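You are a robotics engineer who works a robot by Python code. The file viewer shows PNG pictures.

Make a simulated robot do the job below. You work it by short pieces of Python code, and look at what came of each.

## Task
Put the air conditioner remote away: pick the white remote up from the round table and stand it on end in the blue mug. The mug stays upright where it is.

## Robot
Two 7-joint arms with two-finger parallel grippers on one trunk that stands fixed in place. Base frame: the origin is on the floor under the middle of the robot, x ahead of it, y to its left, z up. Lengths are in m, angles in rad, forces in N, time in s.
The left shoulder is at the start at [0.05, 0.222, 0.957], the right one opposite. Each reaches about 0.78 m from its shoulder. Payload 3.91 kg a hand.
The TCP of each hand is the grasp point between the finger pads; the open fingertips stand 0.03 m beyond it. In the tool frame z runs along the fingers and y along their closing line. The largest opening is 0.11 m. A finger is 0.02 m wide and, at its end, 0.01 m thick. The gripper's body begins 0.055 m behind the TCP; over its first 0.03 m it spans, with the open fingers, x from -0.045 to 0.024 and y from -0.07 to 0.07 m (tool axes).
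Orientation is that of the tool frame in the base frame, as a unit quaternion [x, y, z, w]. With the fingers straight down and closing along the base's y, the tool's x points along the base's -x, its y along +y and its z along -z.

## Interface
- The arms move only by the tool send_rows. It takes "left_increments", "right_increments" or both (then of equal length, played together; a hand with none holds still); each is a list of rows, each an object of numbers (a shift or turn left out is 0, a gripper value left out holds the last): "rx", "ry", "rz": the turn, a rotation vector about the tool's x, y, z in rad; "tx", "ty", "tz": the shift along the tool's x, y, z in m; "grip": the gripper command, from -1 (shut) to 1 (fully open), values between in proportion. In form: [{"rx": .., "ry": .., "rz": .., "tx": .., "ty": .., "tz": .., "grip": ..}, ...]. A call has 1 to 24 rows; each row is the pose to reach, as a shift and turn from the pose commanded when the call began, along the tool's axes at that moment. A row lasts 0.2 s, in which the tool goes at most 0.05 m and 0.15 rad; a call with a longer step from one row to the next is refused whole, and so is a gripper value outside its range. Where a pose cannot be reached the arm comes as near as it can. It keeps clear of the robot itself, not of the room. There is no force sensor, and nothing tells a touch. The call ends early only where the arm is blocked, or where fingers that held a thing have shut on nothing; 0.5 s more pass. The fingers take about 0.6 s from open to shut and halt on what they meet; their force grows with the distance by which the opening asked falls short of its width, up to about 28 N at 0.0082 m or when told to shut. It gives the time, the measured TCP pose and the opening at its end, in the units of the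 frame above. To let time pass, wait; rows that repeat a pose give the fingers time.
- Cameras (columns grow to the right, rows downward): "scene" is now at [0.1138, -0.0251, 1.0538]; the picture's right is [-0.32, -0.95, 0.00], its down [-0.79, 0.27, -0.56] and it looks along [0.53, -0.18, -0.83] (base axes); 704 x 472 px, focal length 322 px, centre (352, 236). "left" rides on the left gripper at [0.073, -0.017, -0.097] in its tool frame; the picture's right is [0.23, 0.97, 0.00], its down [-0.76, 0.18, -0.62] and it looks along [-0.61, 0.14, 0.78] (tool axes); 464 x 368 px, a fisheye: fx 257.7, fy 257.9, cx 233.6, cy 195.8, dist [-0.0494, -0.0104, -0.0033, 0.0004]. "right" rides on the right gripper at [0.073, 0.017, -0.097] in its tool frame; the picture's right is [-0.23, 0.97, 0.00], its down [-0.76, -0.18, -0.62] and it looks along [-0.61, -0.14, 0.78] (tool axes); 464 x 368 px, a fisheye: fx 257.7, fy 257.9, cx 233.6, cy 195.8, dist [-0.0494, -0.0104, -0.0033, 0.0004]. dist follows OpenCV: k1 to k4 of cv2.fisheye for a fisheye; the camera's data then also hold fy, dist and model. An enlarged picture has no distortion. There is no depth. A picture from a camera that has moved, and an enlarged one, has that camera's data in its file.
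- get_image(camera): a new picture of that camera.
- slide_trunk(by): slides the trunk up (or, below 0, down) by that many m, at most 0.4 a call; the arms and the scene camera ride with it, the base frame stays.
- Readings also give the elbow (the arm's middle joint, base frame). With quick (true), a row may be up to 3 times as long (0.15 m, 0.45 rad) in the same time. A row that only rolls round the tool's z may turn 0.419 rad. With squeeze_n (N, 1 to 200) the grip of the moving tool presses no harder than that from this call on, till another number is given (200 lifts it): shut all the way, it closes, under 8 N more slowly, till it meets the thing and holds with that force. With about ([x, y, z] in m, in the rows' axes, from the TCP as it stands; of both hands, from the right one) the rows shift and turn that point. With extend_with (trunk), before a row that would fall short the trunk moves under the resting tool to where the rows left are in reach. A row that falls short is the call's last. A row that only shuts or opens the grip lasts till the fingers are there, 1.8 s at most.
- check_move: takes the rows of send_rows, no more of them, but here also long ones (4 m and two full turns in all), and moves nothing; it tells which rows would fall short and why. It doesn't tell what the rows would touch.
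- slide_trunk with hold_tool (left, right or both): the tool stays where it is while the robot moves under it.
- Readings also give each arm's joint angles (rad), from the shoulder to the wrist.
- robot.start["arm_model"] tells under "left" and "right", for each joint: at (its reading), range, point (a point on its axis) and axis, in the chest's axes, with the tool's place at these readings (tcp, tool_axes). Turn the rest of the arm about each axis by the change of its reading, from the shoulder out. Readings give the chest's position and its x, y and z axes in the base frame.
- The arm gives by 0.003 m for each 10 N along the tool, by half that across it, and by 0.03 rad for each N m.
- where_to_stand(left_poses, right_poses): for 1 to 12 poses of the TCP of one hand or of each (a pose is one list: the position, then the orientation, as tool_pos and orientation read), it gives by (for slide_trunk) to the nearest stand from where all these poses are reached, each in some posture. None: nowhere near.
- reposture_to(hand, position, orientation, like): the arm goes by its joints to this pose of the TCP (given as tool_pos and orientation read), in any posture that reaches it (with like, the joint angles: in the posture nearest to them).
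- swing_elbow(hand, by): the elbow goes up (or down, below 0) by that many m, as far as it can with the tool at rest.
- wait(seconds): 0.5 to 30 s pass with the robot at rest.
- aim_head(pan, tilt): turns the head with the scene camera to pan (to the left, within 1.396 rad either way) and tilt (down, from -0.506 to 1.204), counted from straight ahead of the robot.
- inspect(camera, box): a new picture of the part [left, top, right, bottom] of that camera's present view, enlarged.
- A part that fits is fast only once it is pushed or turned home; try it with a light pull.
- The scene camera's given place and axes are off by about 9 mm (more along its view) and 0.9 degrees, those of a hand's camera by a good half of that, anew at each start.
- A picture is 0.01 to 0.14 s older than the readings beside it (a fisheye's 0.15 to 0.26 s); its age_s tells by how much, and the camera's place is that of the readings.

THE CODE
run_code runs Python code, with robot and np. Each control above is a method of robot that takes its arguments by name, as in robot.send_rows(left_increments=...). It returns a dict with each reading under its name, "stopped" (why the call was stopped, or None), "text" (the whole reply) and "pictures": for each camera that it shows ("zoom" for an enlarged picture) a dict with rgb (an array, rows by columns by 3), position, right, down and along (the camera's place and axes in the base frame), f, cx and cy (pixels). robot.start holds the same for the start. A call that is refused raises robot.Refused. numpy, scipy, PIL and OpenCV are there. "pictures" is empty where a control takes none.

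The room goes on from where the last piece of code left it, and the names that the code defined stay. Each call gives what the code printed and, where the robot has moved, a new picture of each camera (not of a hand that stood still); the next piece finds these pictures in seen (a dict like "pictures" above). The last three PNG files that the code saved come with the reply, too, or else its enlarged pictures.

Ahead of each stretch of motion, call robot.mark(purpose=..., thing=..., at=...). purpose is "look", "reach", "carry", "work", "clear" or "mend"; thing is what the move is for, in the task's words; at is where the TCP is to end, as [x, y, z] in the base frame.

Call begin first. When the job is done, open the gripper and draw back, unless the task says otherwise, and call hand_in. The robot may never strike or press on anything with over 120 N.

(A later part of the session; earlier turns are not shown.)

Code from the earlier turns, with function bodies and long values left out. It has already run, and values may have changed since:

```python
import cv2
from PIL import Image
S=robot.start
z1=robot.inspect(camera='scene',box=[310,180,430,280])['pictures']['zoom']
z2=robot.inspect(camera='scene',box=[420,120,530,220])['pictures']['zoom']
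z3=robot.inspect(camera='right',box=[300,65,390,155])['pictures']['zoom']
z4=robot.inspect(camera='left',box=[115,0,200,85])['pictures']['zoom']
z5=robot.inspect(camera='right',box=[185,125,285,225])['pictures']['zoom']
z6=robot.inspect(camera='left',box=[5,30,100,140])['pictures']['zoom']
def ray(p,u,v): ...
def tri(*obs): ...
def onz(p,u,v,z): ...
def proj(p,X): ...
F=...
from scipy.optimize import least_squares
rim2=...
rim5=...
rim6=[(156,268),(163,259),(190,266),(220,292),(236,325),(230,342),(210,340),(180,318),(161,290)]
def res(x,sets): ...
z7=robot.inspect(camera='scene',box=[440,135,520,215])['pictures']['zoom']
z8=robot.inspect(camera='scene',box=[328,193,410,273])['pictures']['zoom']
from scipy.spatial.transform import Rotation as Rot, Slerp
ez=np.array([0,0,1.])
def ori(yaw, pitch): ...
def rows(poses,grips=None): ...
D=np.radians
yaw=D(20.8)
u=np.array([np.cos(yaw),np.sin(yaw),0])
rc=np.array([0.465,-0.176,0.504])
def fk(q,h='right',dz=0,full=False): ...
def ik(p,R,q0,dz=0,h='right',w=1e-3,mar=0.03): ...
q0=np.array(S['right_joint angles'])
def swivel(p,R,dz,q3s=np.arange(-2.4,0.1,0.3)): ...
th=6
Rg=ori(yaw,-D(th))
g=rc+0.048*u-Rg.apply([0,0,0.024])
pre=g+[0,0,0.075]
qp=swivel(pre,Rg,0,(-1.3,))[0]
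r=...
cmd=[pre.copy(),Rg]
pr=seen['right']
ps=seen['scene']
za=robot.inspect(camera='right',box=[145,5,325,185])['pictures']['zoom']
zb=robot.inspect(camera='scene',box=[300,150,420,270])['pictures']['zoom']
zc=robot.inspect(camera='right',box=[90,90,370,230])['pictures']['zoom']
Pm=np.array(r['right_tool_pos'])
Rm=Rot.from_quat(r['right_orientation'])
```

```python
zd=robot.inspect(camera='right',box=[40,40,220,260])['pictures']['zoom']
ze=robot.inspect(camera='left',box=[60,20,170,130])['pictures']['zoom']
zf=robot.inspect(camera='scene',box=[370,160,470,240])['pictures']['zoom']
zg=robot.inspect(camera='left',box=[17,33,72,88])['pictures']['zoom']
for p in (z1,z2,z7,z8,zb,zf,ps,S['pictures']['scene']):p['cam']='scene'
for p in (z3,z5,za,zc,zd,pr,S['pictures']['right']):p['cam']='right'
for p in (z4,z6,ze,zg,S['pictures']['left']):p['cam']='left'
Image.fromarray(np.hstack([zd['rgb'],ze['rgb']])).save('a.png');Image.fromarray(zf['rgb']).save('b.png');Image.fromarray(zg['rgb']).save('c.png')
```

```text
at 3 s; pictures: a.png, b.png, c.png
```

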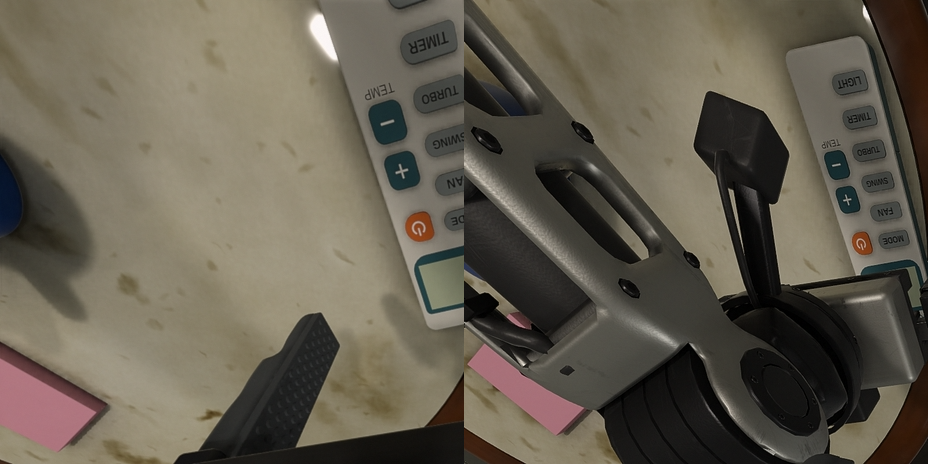

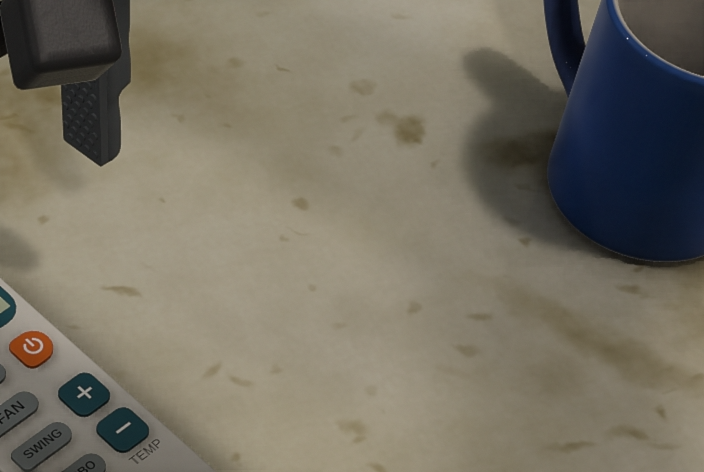

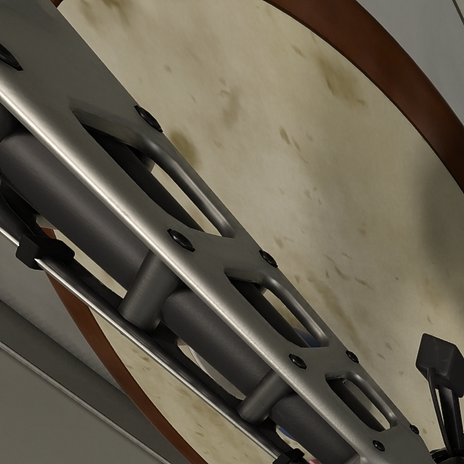

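```python
CAM=['scene','right','left']
def corr(p,c):
    e=c[CAM.index(p['cam'])];M=np.c_[p['right'],p['down'],p['along']]
    M2=M@Rot.from_rotvec(e[:3]).as_matrix();q=dict(p)
    q['position']=p['position']+M@e[3:];q['right'],q['down'],q['along']=M2.T;return q
G={k:list(v) for k,v in F.items()}
G['power']+=[(za,171.5,312),(zf,33.5,346)];G['plus']+=[(za,148,232.5),(zf,84.5,392.5)];G['minus']+=[(za,128,165.5),(zf,123.5,428)]
G['TL']+=[(za,307,429)];G['TR']+=[(za,185,456)]
G['note3']+=[(zd,104,402)];G['note1']+=[(zd,57,451)]
G['d1']=[(z1,203,160),(z3,273,361),(z4,337,388),(za,287,401)]
G['d2']=[(z1,275,112),(z3,202,398),(z4,273,398),(za,185,427)]
G['d3']=[(z1,311,151),(z3,190,362),(z4,260,349),(za,171,364)]
G['d4']=[(z1,239,199),(z3,262,326),(z4,326,338),(za,275,340)]
T={'s1':[(z2,136,291),(z5,388,168),(zf,410,130),(zd,128,284)],
's2':[(z2,102,257),(z5,409,210),(zf,362,87),(zd,155,322)],
's3':[(zf,300,203),(zd,211,264),(z1,548,67),(z4,156,241)],
's4':[(zf,121,290),(zd,344,254),(z1,403,137),(z4,219,307)],
's5':[(zf,467,350),(zd,94,115),(z1,690,176)],
's6':[(zf,43,218),(zd,375,335),(z1,339,80)],
'nb':[(z2,143,124),(z5,318,352),(zd,110,405)]}
G.update(T);keys=list(G)
tips=[(zc,1,-1,96,254),(zc,-1,-1,116,288),(zc,1,1,361,197),(zc,-1,1,362,241),(zf,1,-1,101,166),(zf,-1,-1,64,138),(zd,1,-1,320,313),(zd,-1,-1,339,344)]
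def unpack(x):
    c=x[:18].reshape(3,6);m=x[18:22];zt=x[22];tp=x[23:26];X=x[26:].reshape(-1,3);return c,m,zt,tp,X
def ba(x):
    c,m,zt,tp,X=unpack(x);r=[]
    for i,s in enumerate((1,.55,.55)):
        r+=list(c[i,:3]/(D(.7)*s))+list(c[i,3:]/(0.007*s))
    for k,P in zip(keys,X):
        for p,a,b in G[k]: r+=list((proj(corr(p,c),P)-[a,b])/(2.5 if k in('TL','TR','BL','BR','light') else 1.2))
        if k in T:r.append((P[2]-zt)/0.0005)
    for p,sx,sy,a,b in tips:
        r+=list((proj(corr(p,c),Pm+Rm.apply(tp*[sx,sy,1]))-[a,b])/1.5)
    r+=list((tp-[.01,.055,.03])/[.002,.0007,.001])
    r+=list(np.array(res(m,[(corr(p,c),pts) for p,pts in [(z2,rim2),(z5,rim5),(z6,rim6)]]))/0.0008)
    return np.array(r)
x0=np.r_[np.zeros(18),.497,-.439,.595,.039,.494,.01,.055,.03,np.concatenate([tri(*G[k])[0] for k in keys])]
sol=least_squares(ba,x0,loss='soft_l1',x_scale=0.01)
C,m,zt,tp,X=unpack(sol.x);print(np.std(sol.fun),np.abs(sol.fun).max());print(C,m,zt,tp)
XP=dict(zip(keys,X))
for k in keys:print(k,XP[k])
```

```text
7.528879325026724 80.38200301084643
[[-0.003  -0.0086  0.0036  0.002  -0.0085 -0.0025]
 [-0.0009  0.0084  0.001   0.0024 -0.0008  0.0014]
 [-0.003   0.0011 -0.0105 -0.0026 -0.0036  0.0051]] [ 0.4963 -0.4329  0.6023  0.038 ] 0.505459085300578 [0.0095 0.055  0.0296]
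power [ 0.4907 -0.1797  0.5247]
plus [ 0.4656 -0.1896  0.5252]
minus [ 0.4474 -0.1968  0.5253]
light [ 0.4026 -0.187   0.5258]
BR [ 0.3977 -0.2301  0.5216]
BL [ 0.3781 -0.1787  0.5223]
TL [ 0.5317 -0.1185  0.5233]
TR [ 0.5535 -0.1694  0.5202]
note1 [ 0.7167 -0.4718  0.5157]
note2 [ 0.6654 -0.526   0.5141]
note3 [ 0.6669 -0.4191  0.5106]
d1 [ 0.5204 -0.1295  0.5244]
d2 [ 0.5371 -0.1695  0.5235]
d3 [ 0.5114 -0.178   0.5218]
d4 [ 0.4959 -0.1387  0.523 ]
s1 [ 0.5554 -0.3626  0.5054]
s2 [ 0.5826 -0.3554  0.5053]
s3 [ 0.5342 -0.3058  0.5056]
s4 [ 0.5167 -0.2248  0.5057]
s5 [ 0.4538 -0.3395  0.5054]
s6 [ 0.5601 -0.2091  0.5054]
nb [ 0.665  -0.4181  0.5054]
at 3 s; pictures: none, as the robot has not moved
```

```python
def report():
    for k in keys:
        print(k,XP[k],[tuple(float(v) for v in (proj(corr(p,C),XP[k])-[a,b]).round(1)) for p,a,b in G[k]])
    for p,sx,sy,a,b in tips: print(p['cam'],(proj(corr(p,C),Pm+Rm.apply(tp*[sx,sy,1]))-[a,b]).round(1))
report()
```

```text
power [ 0.4907 -0.1797  0.5247] [(-0.2, -0.2), (-0.6, -0.8), (0.2, -1.0), (-0.8, 0.2), (-1.3, -0.3)]
plus [ 0.4656 -0.1896  0.5252] [(-0.3, 0.2), (-0.2, -0.3), (0.1, -0.7), (-0.7, 0.2), (-0.6, -0.2)]
minus [ 0.4474 -0.1968  0.5253] [(-0.2, -0.1), (-0.6, -0.7), (0.4, -0.1), (-0.6, -0.2), (-0.8, -0.4)]
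light [ 0.4026 -0.187   0.5258] [(-0.2, -0.0), (-0.0, -0.2), (-0.2, 0.1)]
BR [ 0.3977 -0.2301  0.5216] [(1.1, 2.4), (2.1, 0.9), (-1.3, 1.1)]
BL [ 0.3781 -0.1787  0.5223] [(0.6, 0.3), (0.9, -1.3), (-1.1, 1.6)]
TL [ 0.5317 -0.1185  0.5233] [(-1.6, 1.2), (0.6, -0.8), (-1.8, -1.2), (-1.3, 1.9)]
TR [ 0.5535 -0.1694  0.5202] [(-2.5, -0.4), (-0.3, -0.6), (-0.6, -0.5), (-0.9, -0.2)]
note1 [ 0.7167 -0.4718  0.5157] [(-0.2, -0.9), (0.1, 0.2), (0.2, -1.0), (-0.0, -3.2)]
note2 [ 0.6654 -0.526   0.5141] [(0.4, 0.6), (0.2, 1.4), (0.8, -1.3)]
note3 [ 0.6669 -0.4191  0.5106] [(-0.7, 2.6), (-0.5, 0.2), (1.0, -0.0), (-1.2, 5.4)]
d1 [ 0.5204 -0.1295  0.5244] [(0.2, 0.1), (0.2, -1.0), (0.9, -0.9), (-0.8, 3.3)]
d2 [ 0.5371 -0.1695  0.5235] [(1.3, -0.9), (-0.3, -0.3), (0.1, 0.8), (1.6, -0.6)]
d3 [ 0.5114 -0.178   0.5218] [(1.7, -0.3), (-0.3, -0.2), (0.5, -0.2), (0.9, 0.4)]
d4 [ 0.4959 -0.1387  0.523 ] [(1.0, -0.3), (-0.5, -1.9), (0.2, -0.1), (0.8, 1.1)]
s1 [ 0.5554 -0.3626  0.5054] [(3.1, 0.1), (0.8, 0.6), (-0.2, -0.5), (0.6, -1.4)]
s2 [ 0.5826 -0.3554  0.5053] [(-0.2, -0.1), (1.1, 0.4), (1.2, -0.2), (0.3, -0.5)]
s3 [ 0.5342 -0.3058  0.5056] [(0.6, 0.5), (1.0, -0.8), (-0.7, 0.1), (-96.5, 89.2)]
s4 [ 0.5167 -0.2248  0.5057] [(-0.3, 1.5), (0.0, 0.3), (0.2, 0.6), (-27.0, 27.4)]
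s5 [ 0.4538 -0.3395  0.5054] [(10.0, -10.6), (3.1, -25.2), (-1.5, -0.1)]
s6 [ 0.5601 -0.2091  0.5054] [(-2.2, 0.3), (-4.5, -13.9), (0.2, -1.1)]
nb [ 0.665  -0.4181  0.5054] [(-1.6, -0.2), (-0.1, 0.4), (-1.0, -3.6)]
right [-0.1  0. ]
right [-0.3  0.6]
right [0.5 1.3]
right [-0.2 -0.1]
scene [0.4 0.6]
scene [0.6 1.4]
right [ 0.3 -0.5]
right [0.4 1.9]
at 3 s; pictures: none, as the robot has not moved
```

```python
G['s3']=G['s3'][:3];G['s4']=G['s4'][:3]
for k in ('s5','s6'):G.pop(k);T.pop(k)
keys=list(G)
x0=np.r_[np.zeros(18),.497,-.439,.595,.039,.494,.01,.055,.03,np.concatenate([tri(*G[k])[0] for k in keys])]
sol=least_squares(ba,x0,loss='soft_l1',x_scale=0.01)
C,m,zt,tp,X=unpack(sol.x);print(np.std(sol.fun),np.abs(sol.fun).max());print(C,m,zt,tp)
XP=dict(zip(keys,X));report()
print(np.sqrt(np.diag(np.linalg.inv(sol.jac.T@sol.jac)))[:29])
# thickness of remote from z8
p=corr(z8,C)
for top,bot in (((450,414),(448,439)),((564,322),(561,347)),((141,113),(142,145))):
    A=onz(p,*top,XP['d4'][2]);o,d=ray(p,*bot);s=((A-o)[:2]@d[:2])/(d[:2]@d[:2]);print(A,o+s*d)
```

```text
0.7473355108085794 4.143304721678002
[[-0.0018 -0.008   0.0044  0.0018 -0.0077 -0.0018]
 [-0.0005  0.0081  0.0007  0.0025 -0.0006  0.001 ]
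 [ 0.0003  0.0007 -0.0094 -0.0028 -0.0027  0.0064]] [ 0.4961 -0.4329  0.602   0.038 ] 0.5054337725261223 [0.0095 0.0552 0.0297]
power [ 0.4905 -0.1797  0.5249] [(-0.3, -0.1), (-0.6, -0.6), (-0.1, -0.7), (-0.7, -0.0), (-1.4, -0.3)]
plus [ 0.4654 -0.1896  0.5254] [(-0.3, 0.2), (-0.2, -0.0), (-0.2, -0.4), (-0.6, 0.0), (-0.7, -0.1)]
minus [ 0.4472 -0.1968  0.5255] [(-0.2, -0.0), (-0.6, -0.4), (0.1, 0.1), (-0.4, -0.4), (-0.7, -0.3)]
light [ 0.4024 -0.187   0.526 ] [(-0.1, 0.2), (0.1, 0.0), (-0.3, 0.1)]
BR [ 0.3974 -0.23    0.5218] [(1.2, 2.7), (2.4, 1.0), (-1.3, 1.2)]
BL [ 0.3779 -0.1786  0.5225] [(0.7, 0.5), (1.1, -1.1), (-1.2, 1.6)]
TL [ 0.5313 -0.1186  0.5237] [(-1.8, 1.3), (0.8, -0.6), (-2.0, -1.0), (-1.4, 1.5)]
TR [ 0.5532 -0.1694  0.5207] [(-2.7, -0.4), (-0.2, -0.5), (-0.9, -0.2), (-0.9, -0.6)]
note1 [ 0.7162 -0.4719  0.516 ] [(-0.4, -0.8), (0.0, 0.1), (-0.1, -0.6), (-0.1, -3.7)]
note2 [ 0.665  -0.526   0.5143] [(0.3, 0.6), (0.2, 1.2), (0.4, -1.0)]
note3 [ 0.6664 -0.4191  0.5109] [(-0.7, 2.6), (-0.5, 0.1), (0.7, 0.2), (-1.3, 5.0)]
d1 [ 0.5201 -0.1296  0.5249] [(0.1, 0.2), (0.3, -0.9), (0.7, -0.8), (-0.8, 2.8)]
d2 [ 0.5368 -0.1695  0.5238] [(1.0, -0.8), (-0.2, -0.1), (-0.1, 1.2), (1.6, -1.0)]
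d3 [ 0.5112 -0.178   0.5221] [(1.5, -0.3), (-0.2, 0.0), (0.3, 0.1), (1.0, 0.0)]
d4 [ 0.4957 -0.1387  0.5233] [(0.9, -0.3), (-0.4, -1.7), (0.0, 0.1), (0.8, 0.8)]
s1 [ 0.5553 -0.3627  0.5054] [(3.1, 0.1), (0.6, 0.7), (-0.2, -0.5), (1.0, -1.7)]
s2 [ 0.5824 -0.3555  0.5054] [(-0.2, -0.1), (0.8, 0.6), (1.2, -0.2), (0.5, -0.8)]
s3 [ 0.5345 -0.3063  0.5055] [(0.9, -0.1), (1.1, -0.5), (-0.5, -0.4)]
s4 [ 0.5171 -0.2252  0.5055] [(-0.2, 0.7), (-0.2, 0.9), (0.3, -0.1)]
nb [ 0.6648 -0.4183  0.5054] [(-1.8, -0.1), (-0.3, 0.5), (-0.8, -4.0)]
right [-0.1 -0.2]
right [-0.3  0.4]
right [0.4 1.2]
right [-0.3 -0.2]
scene [0.3 0.2]
scene [0.3 1.1]
right [ 0.3 -0.6]
right [0.4 1.7]
[0.004  0.0036 0.0032 0.0024 0.0026 0.0027 0.0025 0.0015 0.003  0.0004
 0.0008 0.0017 0.0051 0.0042 0.005  0.0022 0.0027 0.0031 0.0013 0.0006
 0.0019 0.0002 0.0019 0.0003 0.0006 0.001  0.001  0.0005 0.002 ]
[ 0.3797 -0.1792  0.5233] [ 0.3793 -0.1797  0.5066]
[ 0.3996 -0.2279  0.5233] [ 0.399  -0.2287  0.5077]
[ 0.5294 -0.1208  0.5233] [ 0.5295 -0.1201  0.5045]
at 3 s; pictures: none, as the robot has not moved
```

```python
rc=np.mean([XP[k] for k in('TL','TR','BL','BR')],0);d=XP['TL']+XP['TR']-XP['BL']-XP['BR'];yaw=np.arctan2(d[1],d[0]);u=np.array([np.cos(yaw),np.sin(yaw),0])
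Rg=ori(yaw,-D(th));tip=rc+0.040*u;tip[2]=0.5092;g=tip-Rg.apply([0,0,0.03]);print(rc,np.degrees(yaw),g)
def line(p1,R1,n,ease=True):
    sl=Slerp([0,1],Rot.concatenate([cmd[1],R1]));out=[]
    for i in range(1,n+1):
        s=i/n
        if ease:s=0.5-0.5*np.cos(np.pi*s)
        out.append((cmd[0]+(np.array(p1)-cmd[0])*s,sl(min(s,1))))
    return out
def go(P,grips=None,**kw):
    global cmd
    r=robot.send_rows(right_increments=rows(P,grips),**kw);cmd=[np.array(P[-1][0]),P[-1][1]]
    print(r['stopped'],{k:v for k,v in r.items() if k.startswith('right') or k=='chest position'},'want',cmd[0],cmd[1].as_quat());return r
P=line(g,Rg,7)
ck=robot.check_move(right_increments=rows(P))['text'];print(ck)
if 'fall short:' not in ck:
    robot.mark(purpose='reach',thing='white remote',at=[float(x) for x in g])
    r=go(P,list(np.linspace(0.93,0.5,7)))
```

```text
[ 0.4649 -0.1741  0.5222] 21.315514576311248 [ 0.5051 -0.1585  0.539 ]
every row is in reach
None {'right_tool_pos': [0.5054, -0.1576, 0.54], 'right_orientation': [-0.185, 0.981, -0.011, -0.052], 'right_opening': 0.0818, 'right_joint angles': [0.995, 0.346, -1.307, 1.011, 1.11, -1.433, 0.276], 'right_elbow': [0.2933, -0.3051, 0.8022], "right joints allow a turn about the tool's z of": [2.793, -3.316], 'chest position': [0.0006, -0.0009, 0.958]} want [ 0.5051 -0.1585  0.539 ] [-0.1847  0.9814 -0.0097 -0.0514]
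at 5 s; pictures: scene, right
```

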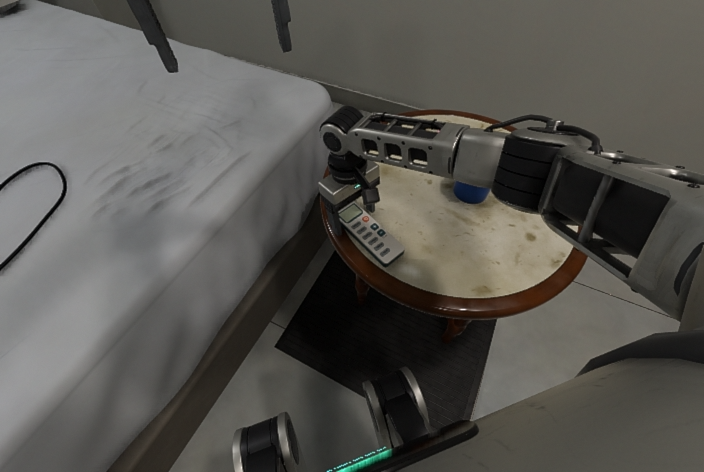

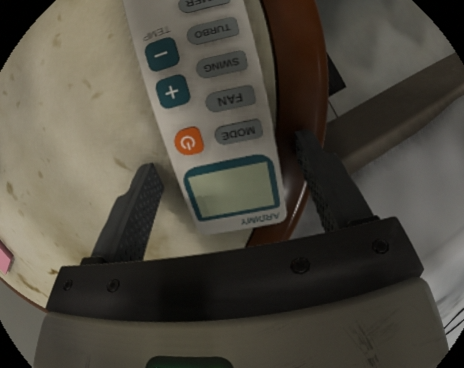

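```python
def insp(cam,box):
    p=robot.inspect(camera=cam,box=box)['pictures']['zoom'];p['cam']=cam;return p
zh=insp('right',[125,35,335,245]);zi=insp('scene',[315,185,405,265]);r_g=r
for k in ('power','plus','minus','d1','d2','d3','d4'):print(k,proj(corr(zh,C),XP[k]))
```

```text
power [162.5324 274.4248]
plus [127.8646 175.6606]
minus [96.4391 85.8572]
d1 [310.9409 381.425 ]
d2 [186.2229 403.863 ]
d3 [166.3957 333.6563]
d4 [299.3128 308.6484]
at 5 s; pictures: 035_zoom.png, 036_zoom.png
```

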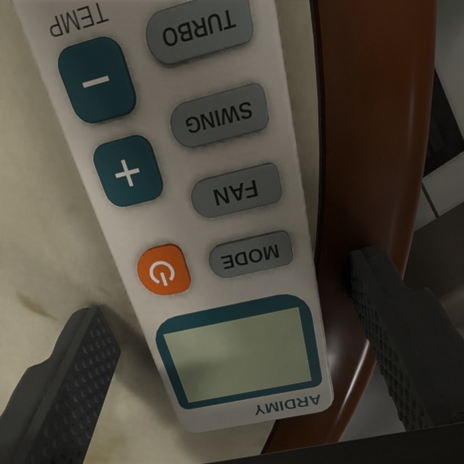

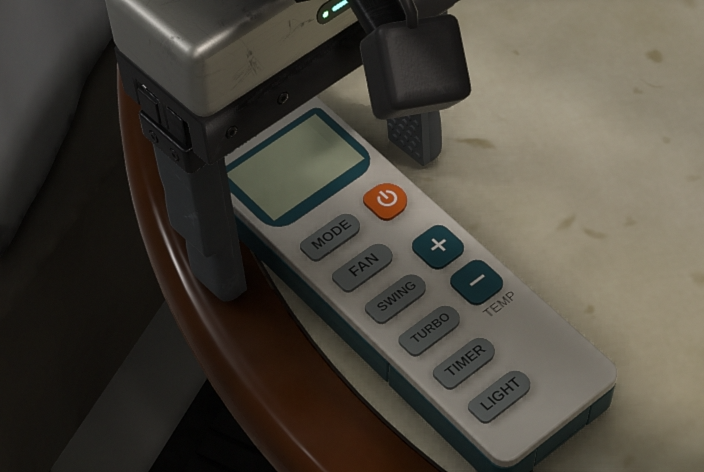

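```python
g2=g+[0,0,-0.0015]
robot.mark(purpose='reach',thing='white remote',at=[float(x) for x in g2])
r=go([(g2,Rg),(g2,Rg)],[0.2,-1]);r_c=r
zj=insp('right',[125,35,335,245]);zk=insp('scene',[315,185,405,275])
```

```text
None {'right_tool_pos': [0.5066, -0.1589, 0.54], 'right_orientation': [-0.185, 0.981, -0.01, -0.051], 'right_opening': 0.0542, 'right_joint angles': [0.993, 0.347, -1.304, 1.012, 1.108, -1.431, 0.276], 'right_elbow': [0.2933, -0.3051, 0.8022], "right joints allow a turn about the tool's z of": [2.793, -3.316], 'chest position': [0.0005, -0.0008, 0.958]} want [ 0.5051 -0.1585  0.5375] [-0.1847  0.9814 -0.0097 -0.0514]
at 6 s; pictures: scene, right, 038_zoom.png, 039_zoom.png
```

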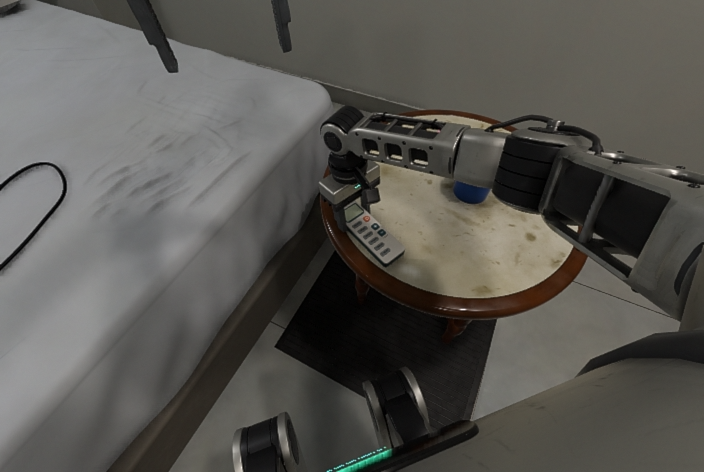

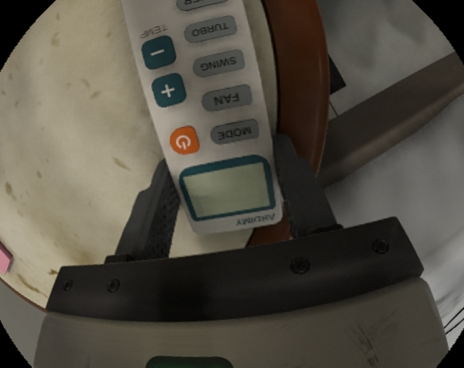

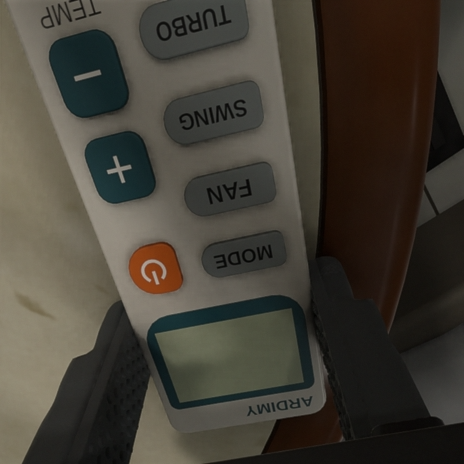

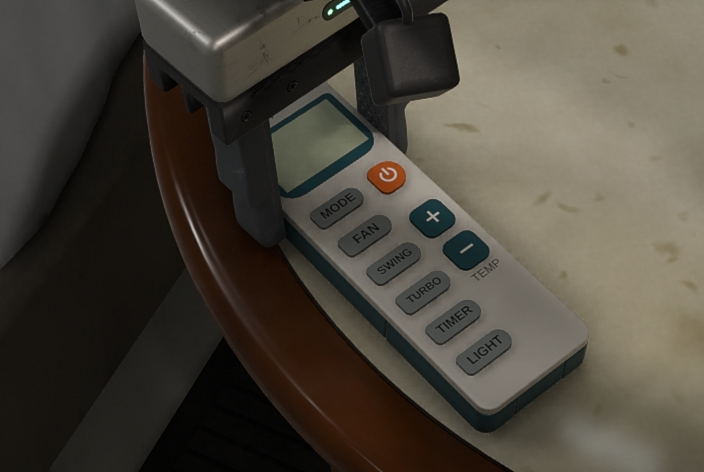

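```python
Pc=np.array(r_c['right_tool_pos']);Rc=Rot.from_quat(r_c['right_orientation'])
cen=rc.copy();cen[2]=0.5142
cen_t=Rc.inv().apply(cen-Pc);print(cen_t);cen_t[1]=0
u_t=Rg.inv().apply(u);n_t=Rg.inv().apply(ez);Lr=0.166
gp_t=cen_t+0.04*u_t;bot_t=cen_t-Lr/2*u_t
mug=m[:3].copy()
def ss(s,a,b):
    s=np.clip((s-a)/(b-a),0,1);return s*s*(3-2*s)
def carry(yf,n=22):
    G0=cmd[0]+cmd[1].apply(gp_t);G1=mug+[0,0,0.022+Lr/2+0.04];P=[]
    for i in range(1,n+1):
        s=i/n
        Gp=G0+(G1-G0)*np.array([ss(s,.1,1),ss(s,.1,1),ss(s,-0.0,.8)])
        R=ori(yaw+(yf-yaw)*ss(s,.1,1),D(-th+90*ss(s,.08,.92)))
        P.append((Gp-R.apply(gp_t),R))
    return P
yf=D(5);P=carry(yf);q=np.array(r_c['right_joint angles'])
for p,R in P:
    q,e=ik(p,R,q);w=p-R.apply([0,0,.19])
    print(p.round(3),'bot',(p+R.apply(bot_t)).round(3),'cam',(p+R.apply([.073,.017,-.097])).round(2),round(np.linalg.norm(w-[0.497,-0.08,0.883]),3),q.round(2),round(e,4))
print(robot.check_move(right_increments=rows(P))['text'])
print(robot.check_move(right_increments=rows(P+[(P[-1][0]-[0,0,.115],P[-1][1]),(P[-1][0]-[0.09,0,.1],P[-1][1])]))['text'])
```

```text
[0.0414 0.001  0.0303]
[ 0.505 -0.158  0.54 ] bot [ 0.386 -0.205  0.514] cam [ 0.44 -0.17  0.64] 0.172 [ 0.99  0.35 -1.3   1.01  1.11 -1.43  0.27] 0.0
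[ 0.505 -0.158  0.546] bot [ 0.386 -0.205  0.52 ] cam [ 0.44 -0.17  0.65] 0.166 [ 1.    0.36 -1.3   1.04  1.11 -1.45  0.28] 0.0
[ 0.505 -0.16   0.556] bot [ 0.386 -0.206  0.527] cam [ 0.44 -0.17  0.66] 0.158 [ 1.    0.39 -1.29  1.1   1.11 -1.45  0.31] 0.0
[ 0.503 -0.165  0.569] bot [ 0.386 -0.21   0.535] cam [ 0.43 -0.17  0.67] 0.15 [ 1.    0.45 -1.28  1.2   1.1  -1.45  0.35] 0.0
[ 0.502 -0.175  0.584] bot [ 0.386 -0.217  0.542] cam [ 0.43 -0.18  0.68] 0.145 [ 1.    0.53 -1.26  1.32  1.09 -1.43  0.39] 0.0
[ 0.5   -0.187  0.601] bot [ 0.387 -0.227  0.549] cam [ 0.42 -0.2   0.69] 0.147 [ 0.98  0.62 -1.23  1.46  1.06 -1.39  0.43] 0.0
[ 0.497 -0.202  0.62 ] bot [ 0.389 -0.238  0.557] cam [ 0.41 -0.21  0.7 ] 0.159 [ 0.96  0.73 -1.2   1.59  1.03 -1.34  0.48] 0.0
[ 0.494 -0.219  0.639] bot [ 0.393 -0.251  0.564] cam [ 0.39 -0.23  0.71] 0.179 [ 0.93  0.83 -1.17  1.72  1.   -1.27  0.51] 0.0
[ 0.491 -0.237  0.658] bot [ 0.398 -0.265  0.571] cam [ 0.38 -0.25  0.72] 0.205 [ 0.9   0.95 -1.13  1.83  0.96 -1.17  0.55] 0.0
[ 0.488 -0.257  0.676] bot [ 0.406 -0.28   0.578] cam [ 0.37 -0.27  0.72] 0.234 [ 0.85  1.07 -1.1   1.92  0.9  -1.05  0.6 ] 0.0
[ 0.484 -0.278  0.694] bot [ 0.415 -0.296  0.586] cam [ 0.37 -0.29  0.72] 0.265 [ 0.8   1.18 -1.07  2.    0.83 -0.9   0.66] 0.0
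[ 0.481 -0.298  0.71 ] bot [ 0.425 -0.312  0.593] cam [ 0.36 -0.31  0.72] 0.294 [ 0.73  1.29 -1.04  2.05  0.73 -0.75  0.76] 0.0
[ 0.479 -0.319  0.724] bot [ 0.437 -0.328  0.601] cam [ 0.36 -0.33  0.72] 0.322 [ 0.65  1.39 -1.01  2.08  0.56 -0.59  0.92] 0.0
[ 0.476 -0.339  0.736] bot [ 0.449 -0.345  0.609] cam [ 0.35 -0.35  0.72] 0.347 [ 0.56  1.47 -0.97  2.09  0.27 -0.46  1.19] 0.0
[ 0.475 -0.359  0.745] bot [ 0.461 -0.361  0.616] cam [ 0.36 -0.36  0.72] 0.369 [ 0.47  1.53 -0.95  2.07 -0.15 -0.39  1.6 ] 0.0
[ 0.473 -0.377  0.751] bot [ 0.472 -0.377  0.621] cam [ 0.36 -0.38  0.71] 0.389 [ 0.43  1.56 -0.97  2.05 -0.59 -0.4   2.04] 0.0
[ 0.472 -0.393  0.754] bot [ 0.481 -0.392  0.624] cam [ 0.36 -0.39  0.71] 0.405 [ 0.41  1.58 -1.    2.01 -0.9  -0.46  2.34] 0.0
[ 0.471 -0.407  0.753] bot [ 0.489 -0.405  0.624] cam [ 0.36 -0.4   0.7 ] 0.42 [ 0.39  1.58 -1.02  1.97 -1.09 -0.53  2.52] 0.0
[ 0.471 -0.419  0.752] bot [ 0.494 -0.416  0.624] cam [ 0.36 -0.41  0.69] 0.431 [ 0.38  1.57 -1.04  1.93 -1.19 -0.58  2.63] 0.0
[ 0.471 -0.428  0.751] bot [ 0.496 -0.425  0.624] cam [ 0.37 -0.42  0.69] 0.438 [ 0.37  1.57 -1.04  1.9  -1.24 -0.6   2.68] 0.0
[ 0.471 -0.433  0.751] bot [ 0.496 -0.431  0.624] cam [ 0.37 -0.43  0.69] 0.442 [ 0.37  1.58 -1.04  1.89 -1.25 -0.6   2.7 ] 0.0
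[ 0.47  -0.435  0.751] bot [ 0.496 -0.433  0.624] cam [ 0.37 -0.43  0.69] 0.444 [ 0.37  1.58 -1.05  1.89 -1.26 -0.6   2.71] 0.0
every row is in reach
every row is in reach
at 6 s; pictures: scene
```

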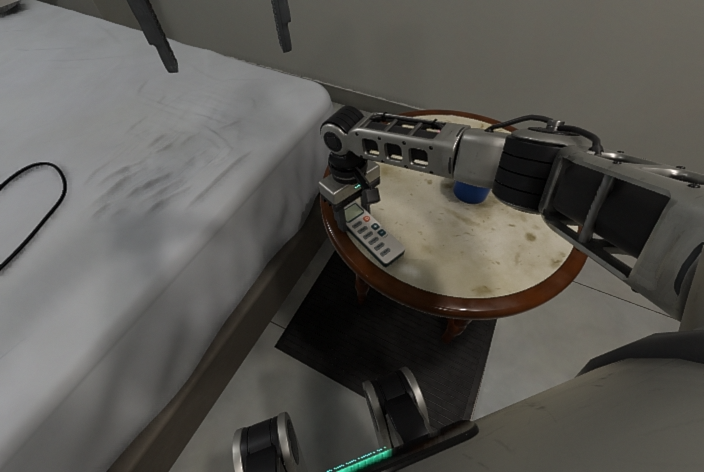

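```python
yf=D(-10);P=carry(yf,24)
P=[(p+[0,0,0.022*ss((i+1)/24,.15,.6)*(1-ss((i+1)/24,.65,1))],R) for i,(p,R) in enumerate(P)]
ck=robot.check_move(right_increments=rows(P))['text'];print(ck)
if 'every row is in reach' in ck:
    robot.mark(purpose='carry',thing='white remote',at=[float(x) for x in P[-1][0]-[0,0,0.112]])
    r=go(P);r_h=r
    zl=insp('right',[125,35,335,245]);zm=insp('scene',[430,60,570,210]);zn=insp('left',[0,20,90,110])
```

```text
every row is in reach
None {'right_tool_pos': [0.4706, -0.4285, 0.752], 'right_orientation': [0.065, 0.74, -0.059, 0.667], 'right_opening': 0.0542, 'right_joint angles': [0.374, 1.503, -1.019, 2.019, -0.757, -0.845, 2.211], 'right_elbow': [0.071, -0.5178, 0.9251], "right joints allow a turn about the tool's z of": [0.698, -5.236], 'chest position': [-0.0006, 0.0, 0.956]} want [ 0.4708 -0.4285  0.7514] [ 0.0648  0.7403 -0.0583  0.6666]
at 11 s; pictures: scene, right, 046_zoom.png, 047_zoom.png, 048_zoom.png
```

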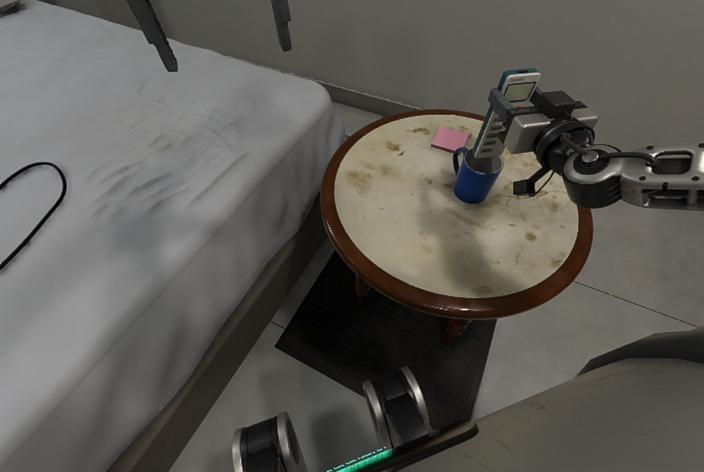

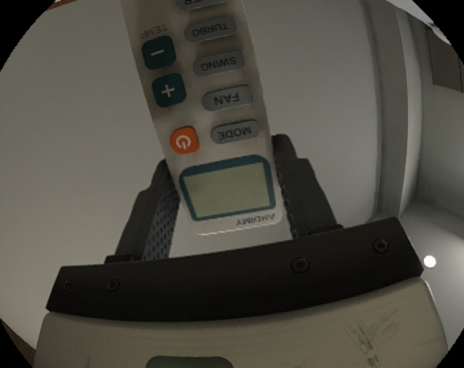

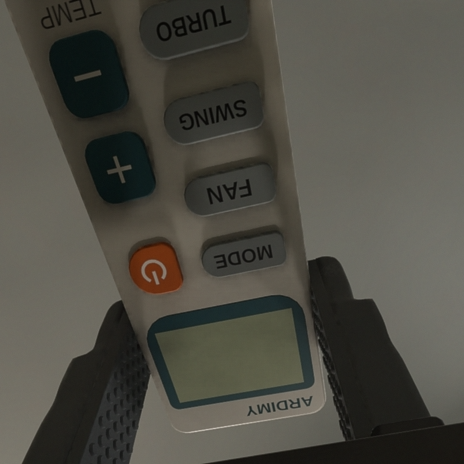

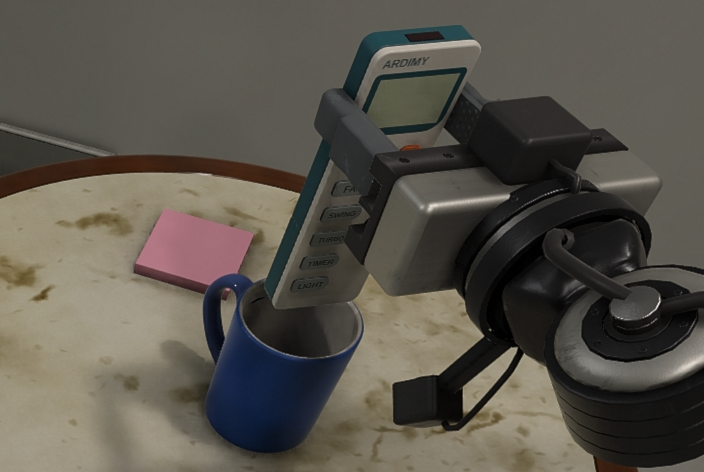

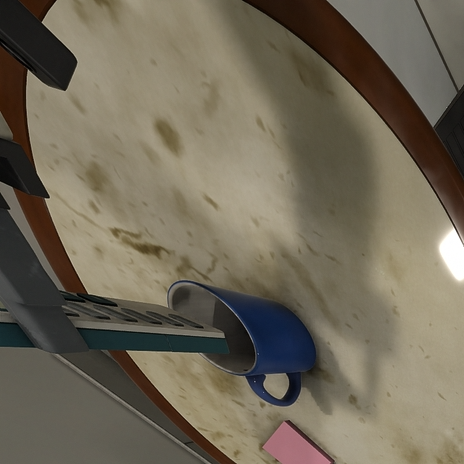

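```python
zo=insp('scene',[445,120,525,205]);zp=insp('left',[10,30,70,90])
def overlay(p,r):
    q=corr(p,C);im=np.ascontiguousarray(p['rgb']).copy();Pt=np.array(r['right_tool_pos']);Rt=Rot.from_quat(r['right_orientation'])
    pt=lambda X:tuple(int(round(v)) for v in proj(q,X))
    for a in np.linspace(0,2*np.pi,36):cv2.circle(im,pt(mug+m[3]*np.array([np.cos(a),np.sin(a),0])),1,(255,255,0),-1)
    cs=[Pt+Rt.apply(bot_t+a*0.0275*np.array([0,1,0])+b*0.009*n_t) for a,b in((1,1),(1,-1),(-1,-1),(-1,1))]
    for i in range(4):
        cv2.line(im,pt(cs[i]),pt(cs[i-1]),(255,0,0),1);cv2.line(im,pt(cs[i]),pt(cs[i]+Rt.apply(u_t)*.08),(255,0,0),1)
        cv2.line(im,pt(np.r_[cs[i][:2],mug[2]]),pt(np.r_[cs[i-1][:2],mug[2]]),(0,255,0),1)
    return im
Image.fromarray(overlay(zo,r)).save('a.png');Image.fromarray(overlay(zp,r)).save('b.png')
```

```text
at 11 s; pictures: a.png, b.png
```

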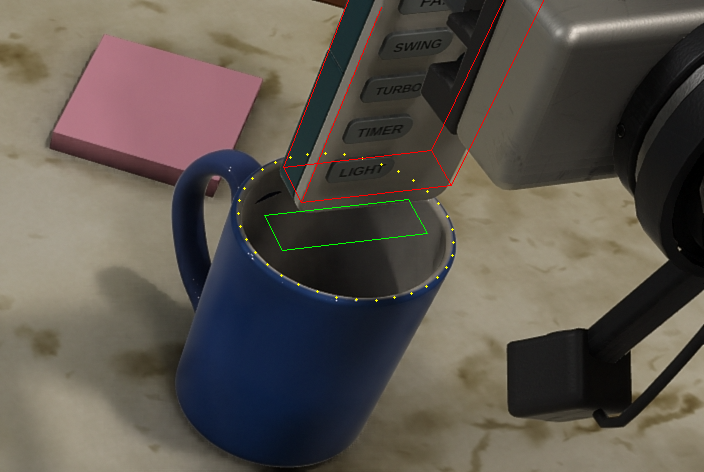

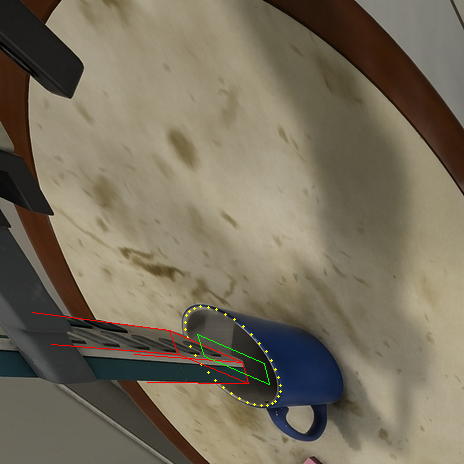

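```python
q=corr(z5,C)
im=z5['rgb'][105:225,150:310].astype(float);im=np.clip((im-40)*3.2,0,255).astype(np.uint8);im=cv2.resize(im,None,fx=5,fy=5,interpolation=cv2.INTER_CUBIC)
Image.fromarray(im).save('a.png')
for z in (0.505,0.51,0.515,0.52):
    print(z,[round(float(np.linalg.norm(onz(q,a,b,z)[:2]-mug[:2])),4) for a,b in((186,154),(205,162),(228,165),(255,160),(278,146))])
print([round(float(np.linalg.norm(onz(q,a,b,0.601)[:2]-mug[:2])),4) for a,b in((138,197),(315,197),(225,272),(228,123))])
```

```text
0.505 [0.0384, 0.0391, 0.0396, 0.0396, 0.0389]
0.51 [0.0359, 0.0363, 0.0366, 0.0369, 0.0367]
0.515 [0.0334, 0.0335, 0.0337, 0.0342, 0.0345]
0.52 [0.031, 0.0307, 0.0308, 0.0315, 0.0324]
[0.0366, 0.0362, 0.0362, 0.0356]
at 11 s; pictures: a.png
```

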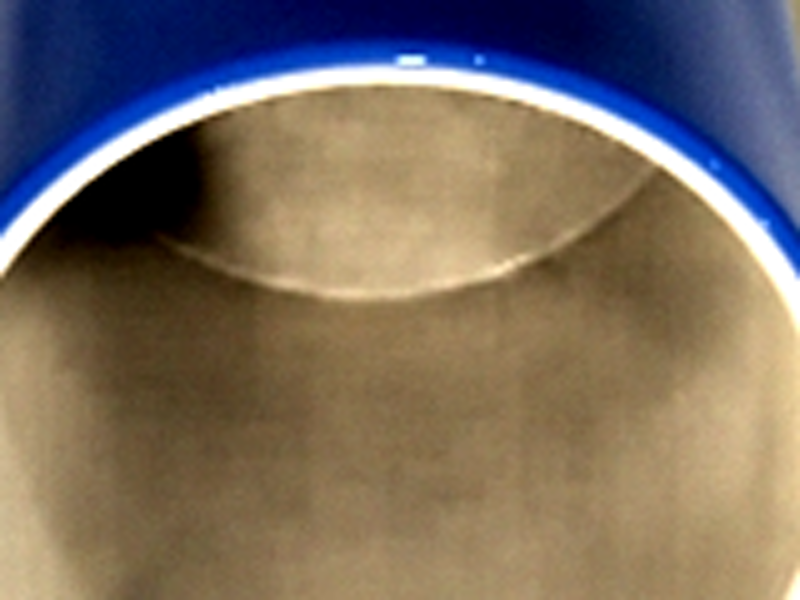

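```python
tgt=cmd[0]+[0,-0.0008,-0.112];P=line(tgt,cmd[1],12)
ck=robot.check_move(right_increments=rows(P))['text'];print(ck)
if 'every row is in reach' in ck:
    robot.mark(purpose='carry',thing='white remote',at=[float(x) for x in tgt])
    r=go(P);r_d=r
    zq=insp('right',[125,35,335,245]);zr=insp('scene',[435,110,535,210]);zs=insp('left',[15,30,75,90])
    Image.fromarray(overlay(zr,r)).save('a.png');Image.fromarray(overlay(zs,r)).save('b.png');Image.fromarray(zq['rgb']).save('c.png')
```

```text
every row is in reach
None {'right_tool_pos': [0.4718, -0.429, 0.6444], 'right_orientation': [0.064, 0.737, -0.06, 0.67], 'right_opening': 0.0543, 'right_joint angles': [0.337, 1.243, -1.15, 1.703, -1.056, -0.894, 2.402], 'right_elbow': [0.0928, -0.4961, 0.8546], "right joints allow a turn about the tool's z of": [0.698, -5.411], 'chest position': [-0.0006, 0.0009, 0.9575]} want [ 0.4708 -0.4293  0.6394] [ 0.0648  0.7403 -0.0583  0.6666]
at 13 s; pictures: scene, right, a.png, b.png, c.png
```

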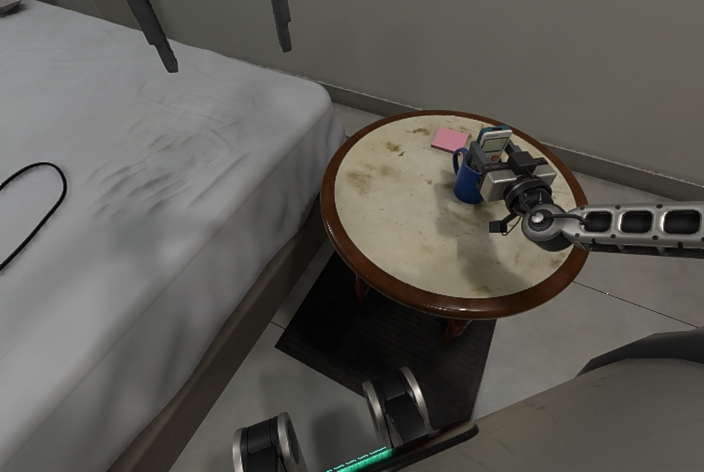

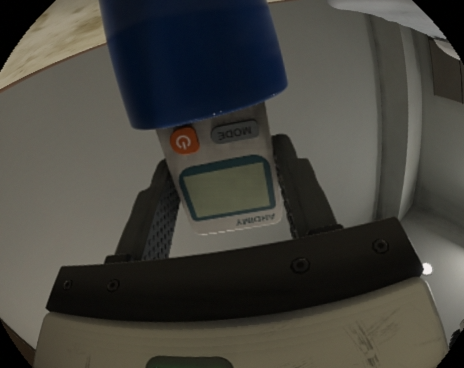

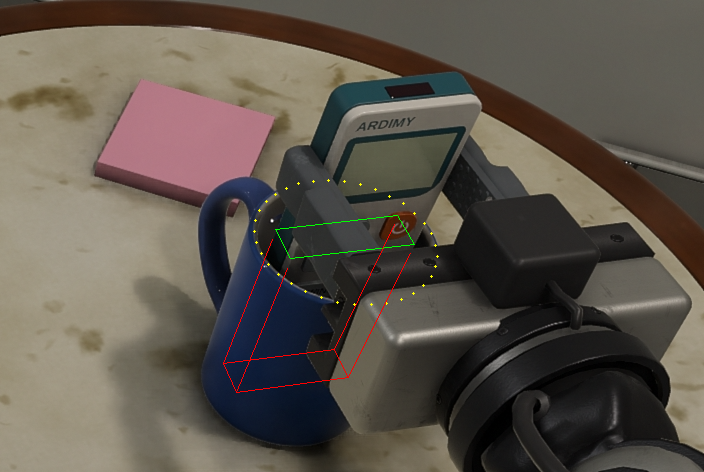

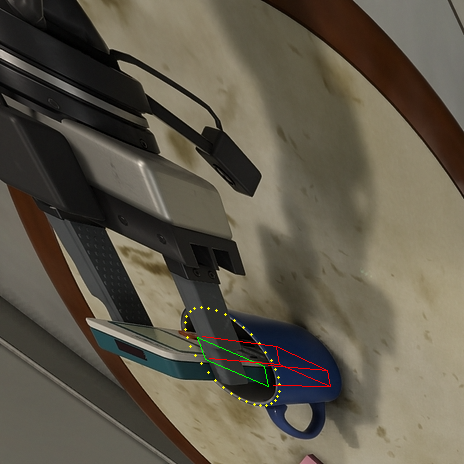

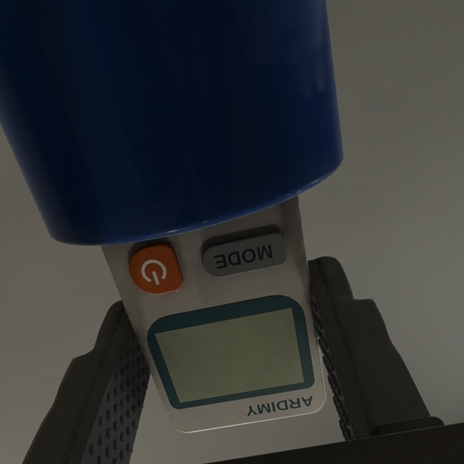

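```python
p0=cmd[0]+[0,0,0.003];R=cmd[1];end=p0-R.apply([0,0,0.10])+[0,0,0.05]
P=[(p0,R)]*3;gr=[0.1,0.35,0.65]
for i in range(1,8):
    s=i/7;P.append((p0-R.apply([0,0,0.10])*ss(s,0,1)+np.array([0,0,0.05])*ss(s,.15,1),R));gr.append(1.0)
ck=robot.check_move(right_increments=rows(P,gr))['text'];print(ck)
if 'every row is in reach' in ck:
    robot.mark(purpose='clear',thing='white remote',at=[float(x) for x in end])
    r=go(P,gr)
    zt1=insp('scene',[435,110,535,210]);zt2=insp('left',[15,30,75,90])
    import time;time.sleep(1.5)
    zt3=insp('scene',[435,110,535,210])
```

```text
every row is in reach
None {'right_tool_pos': [0.3723, -0.4102, 0.7031], 'right_orientation': [0.064, 0.741, -0.059, 0.665], 'right_opening': 0.1103, 'right_joint angles': [0.159, 1.573, -1.204, 2.155, -1.04, -1.169, 2.409], 'right_elbow': [0.0584, -0.5214, 0.9419], "right joints allow a turn about the tool's z of": [0.524, -5.411], 'chest position': [0.0011, -0.0001, 0.9575]} want [ 0.3728 -0.412   0.7028] [ 0.0648  0.7403 -0.0583  0.6666]
at 16 s; pictures: scene, right, 060_zoom.png, 061_zoom.png, 062_zoom.png
```

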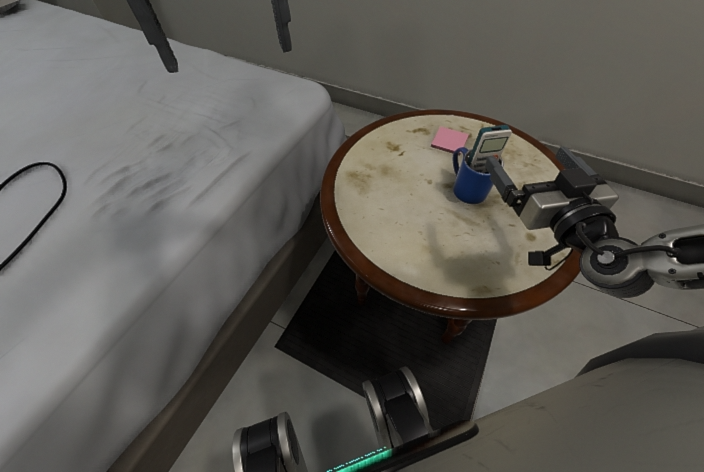

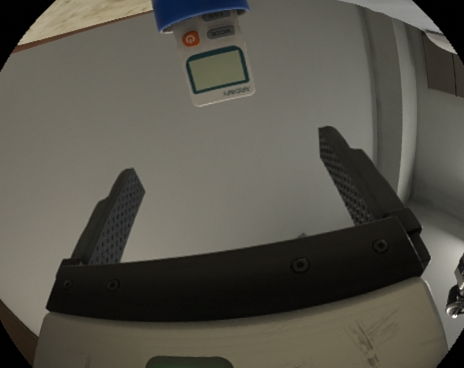

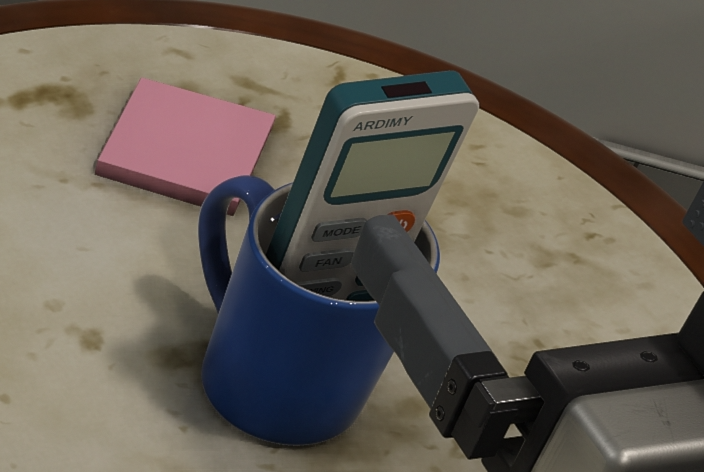

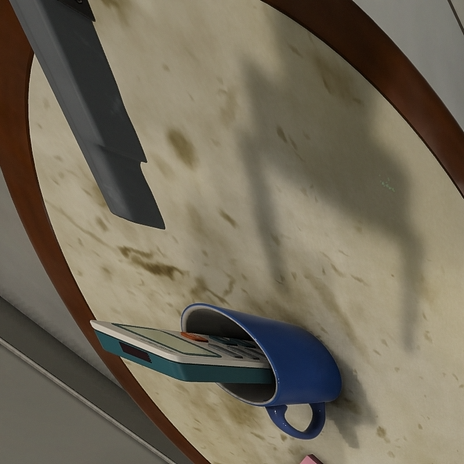

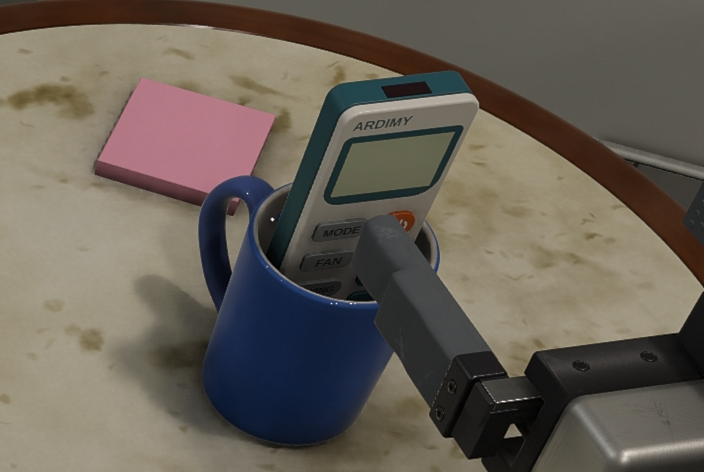

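Request:
hand_in()

```text
Handed in.
```

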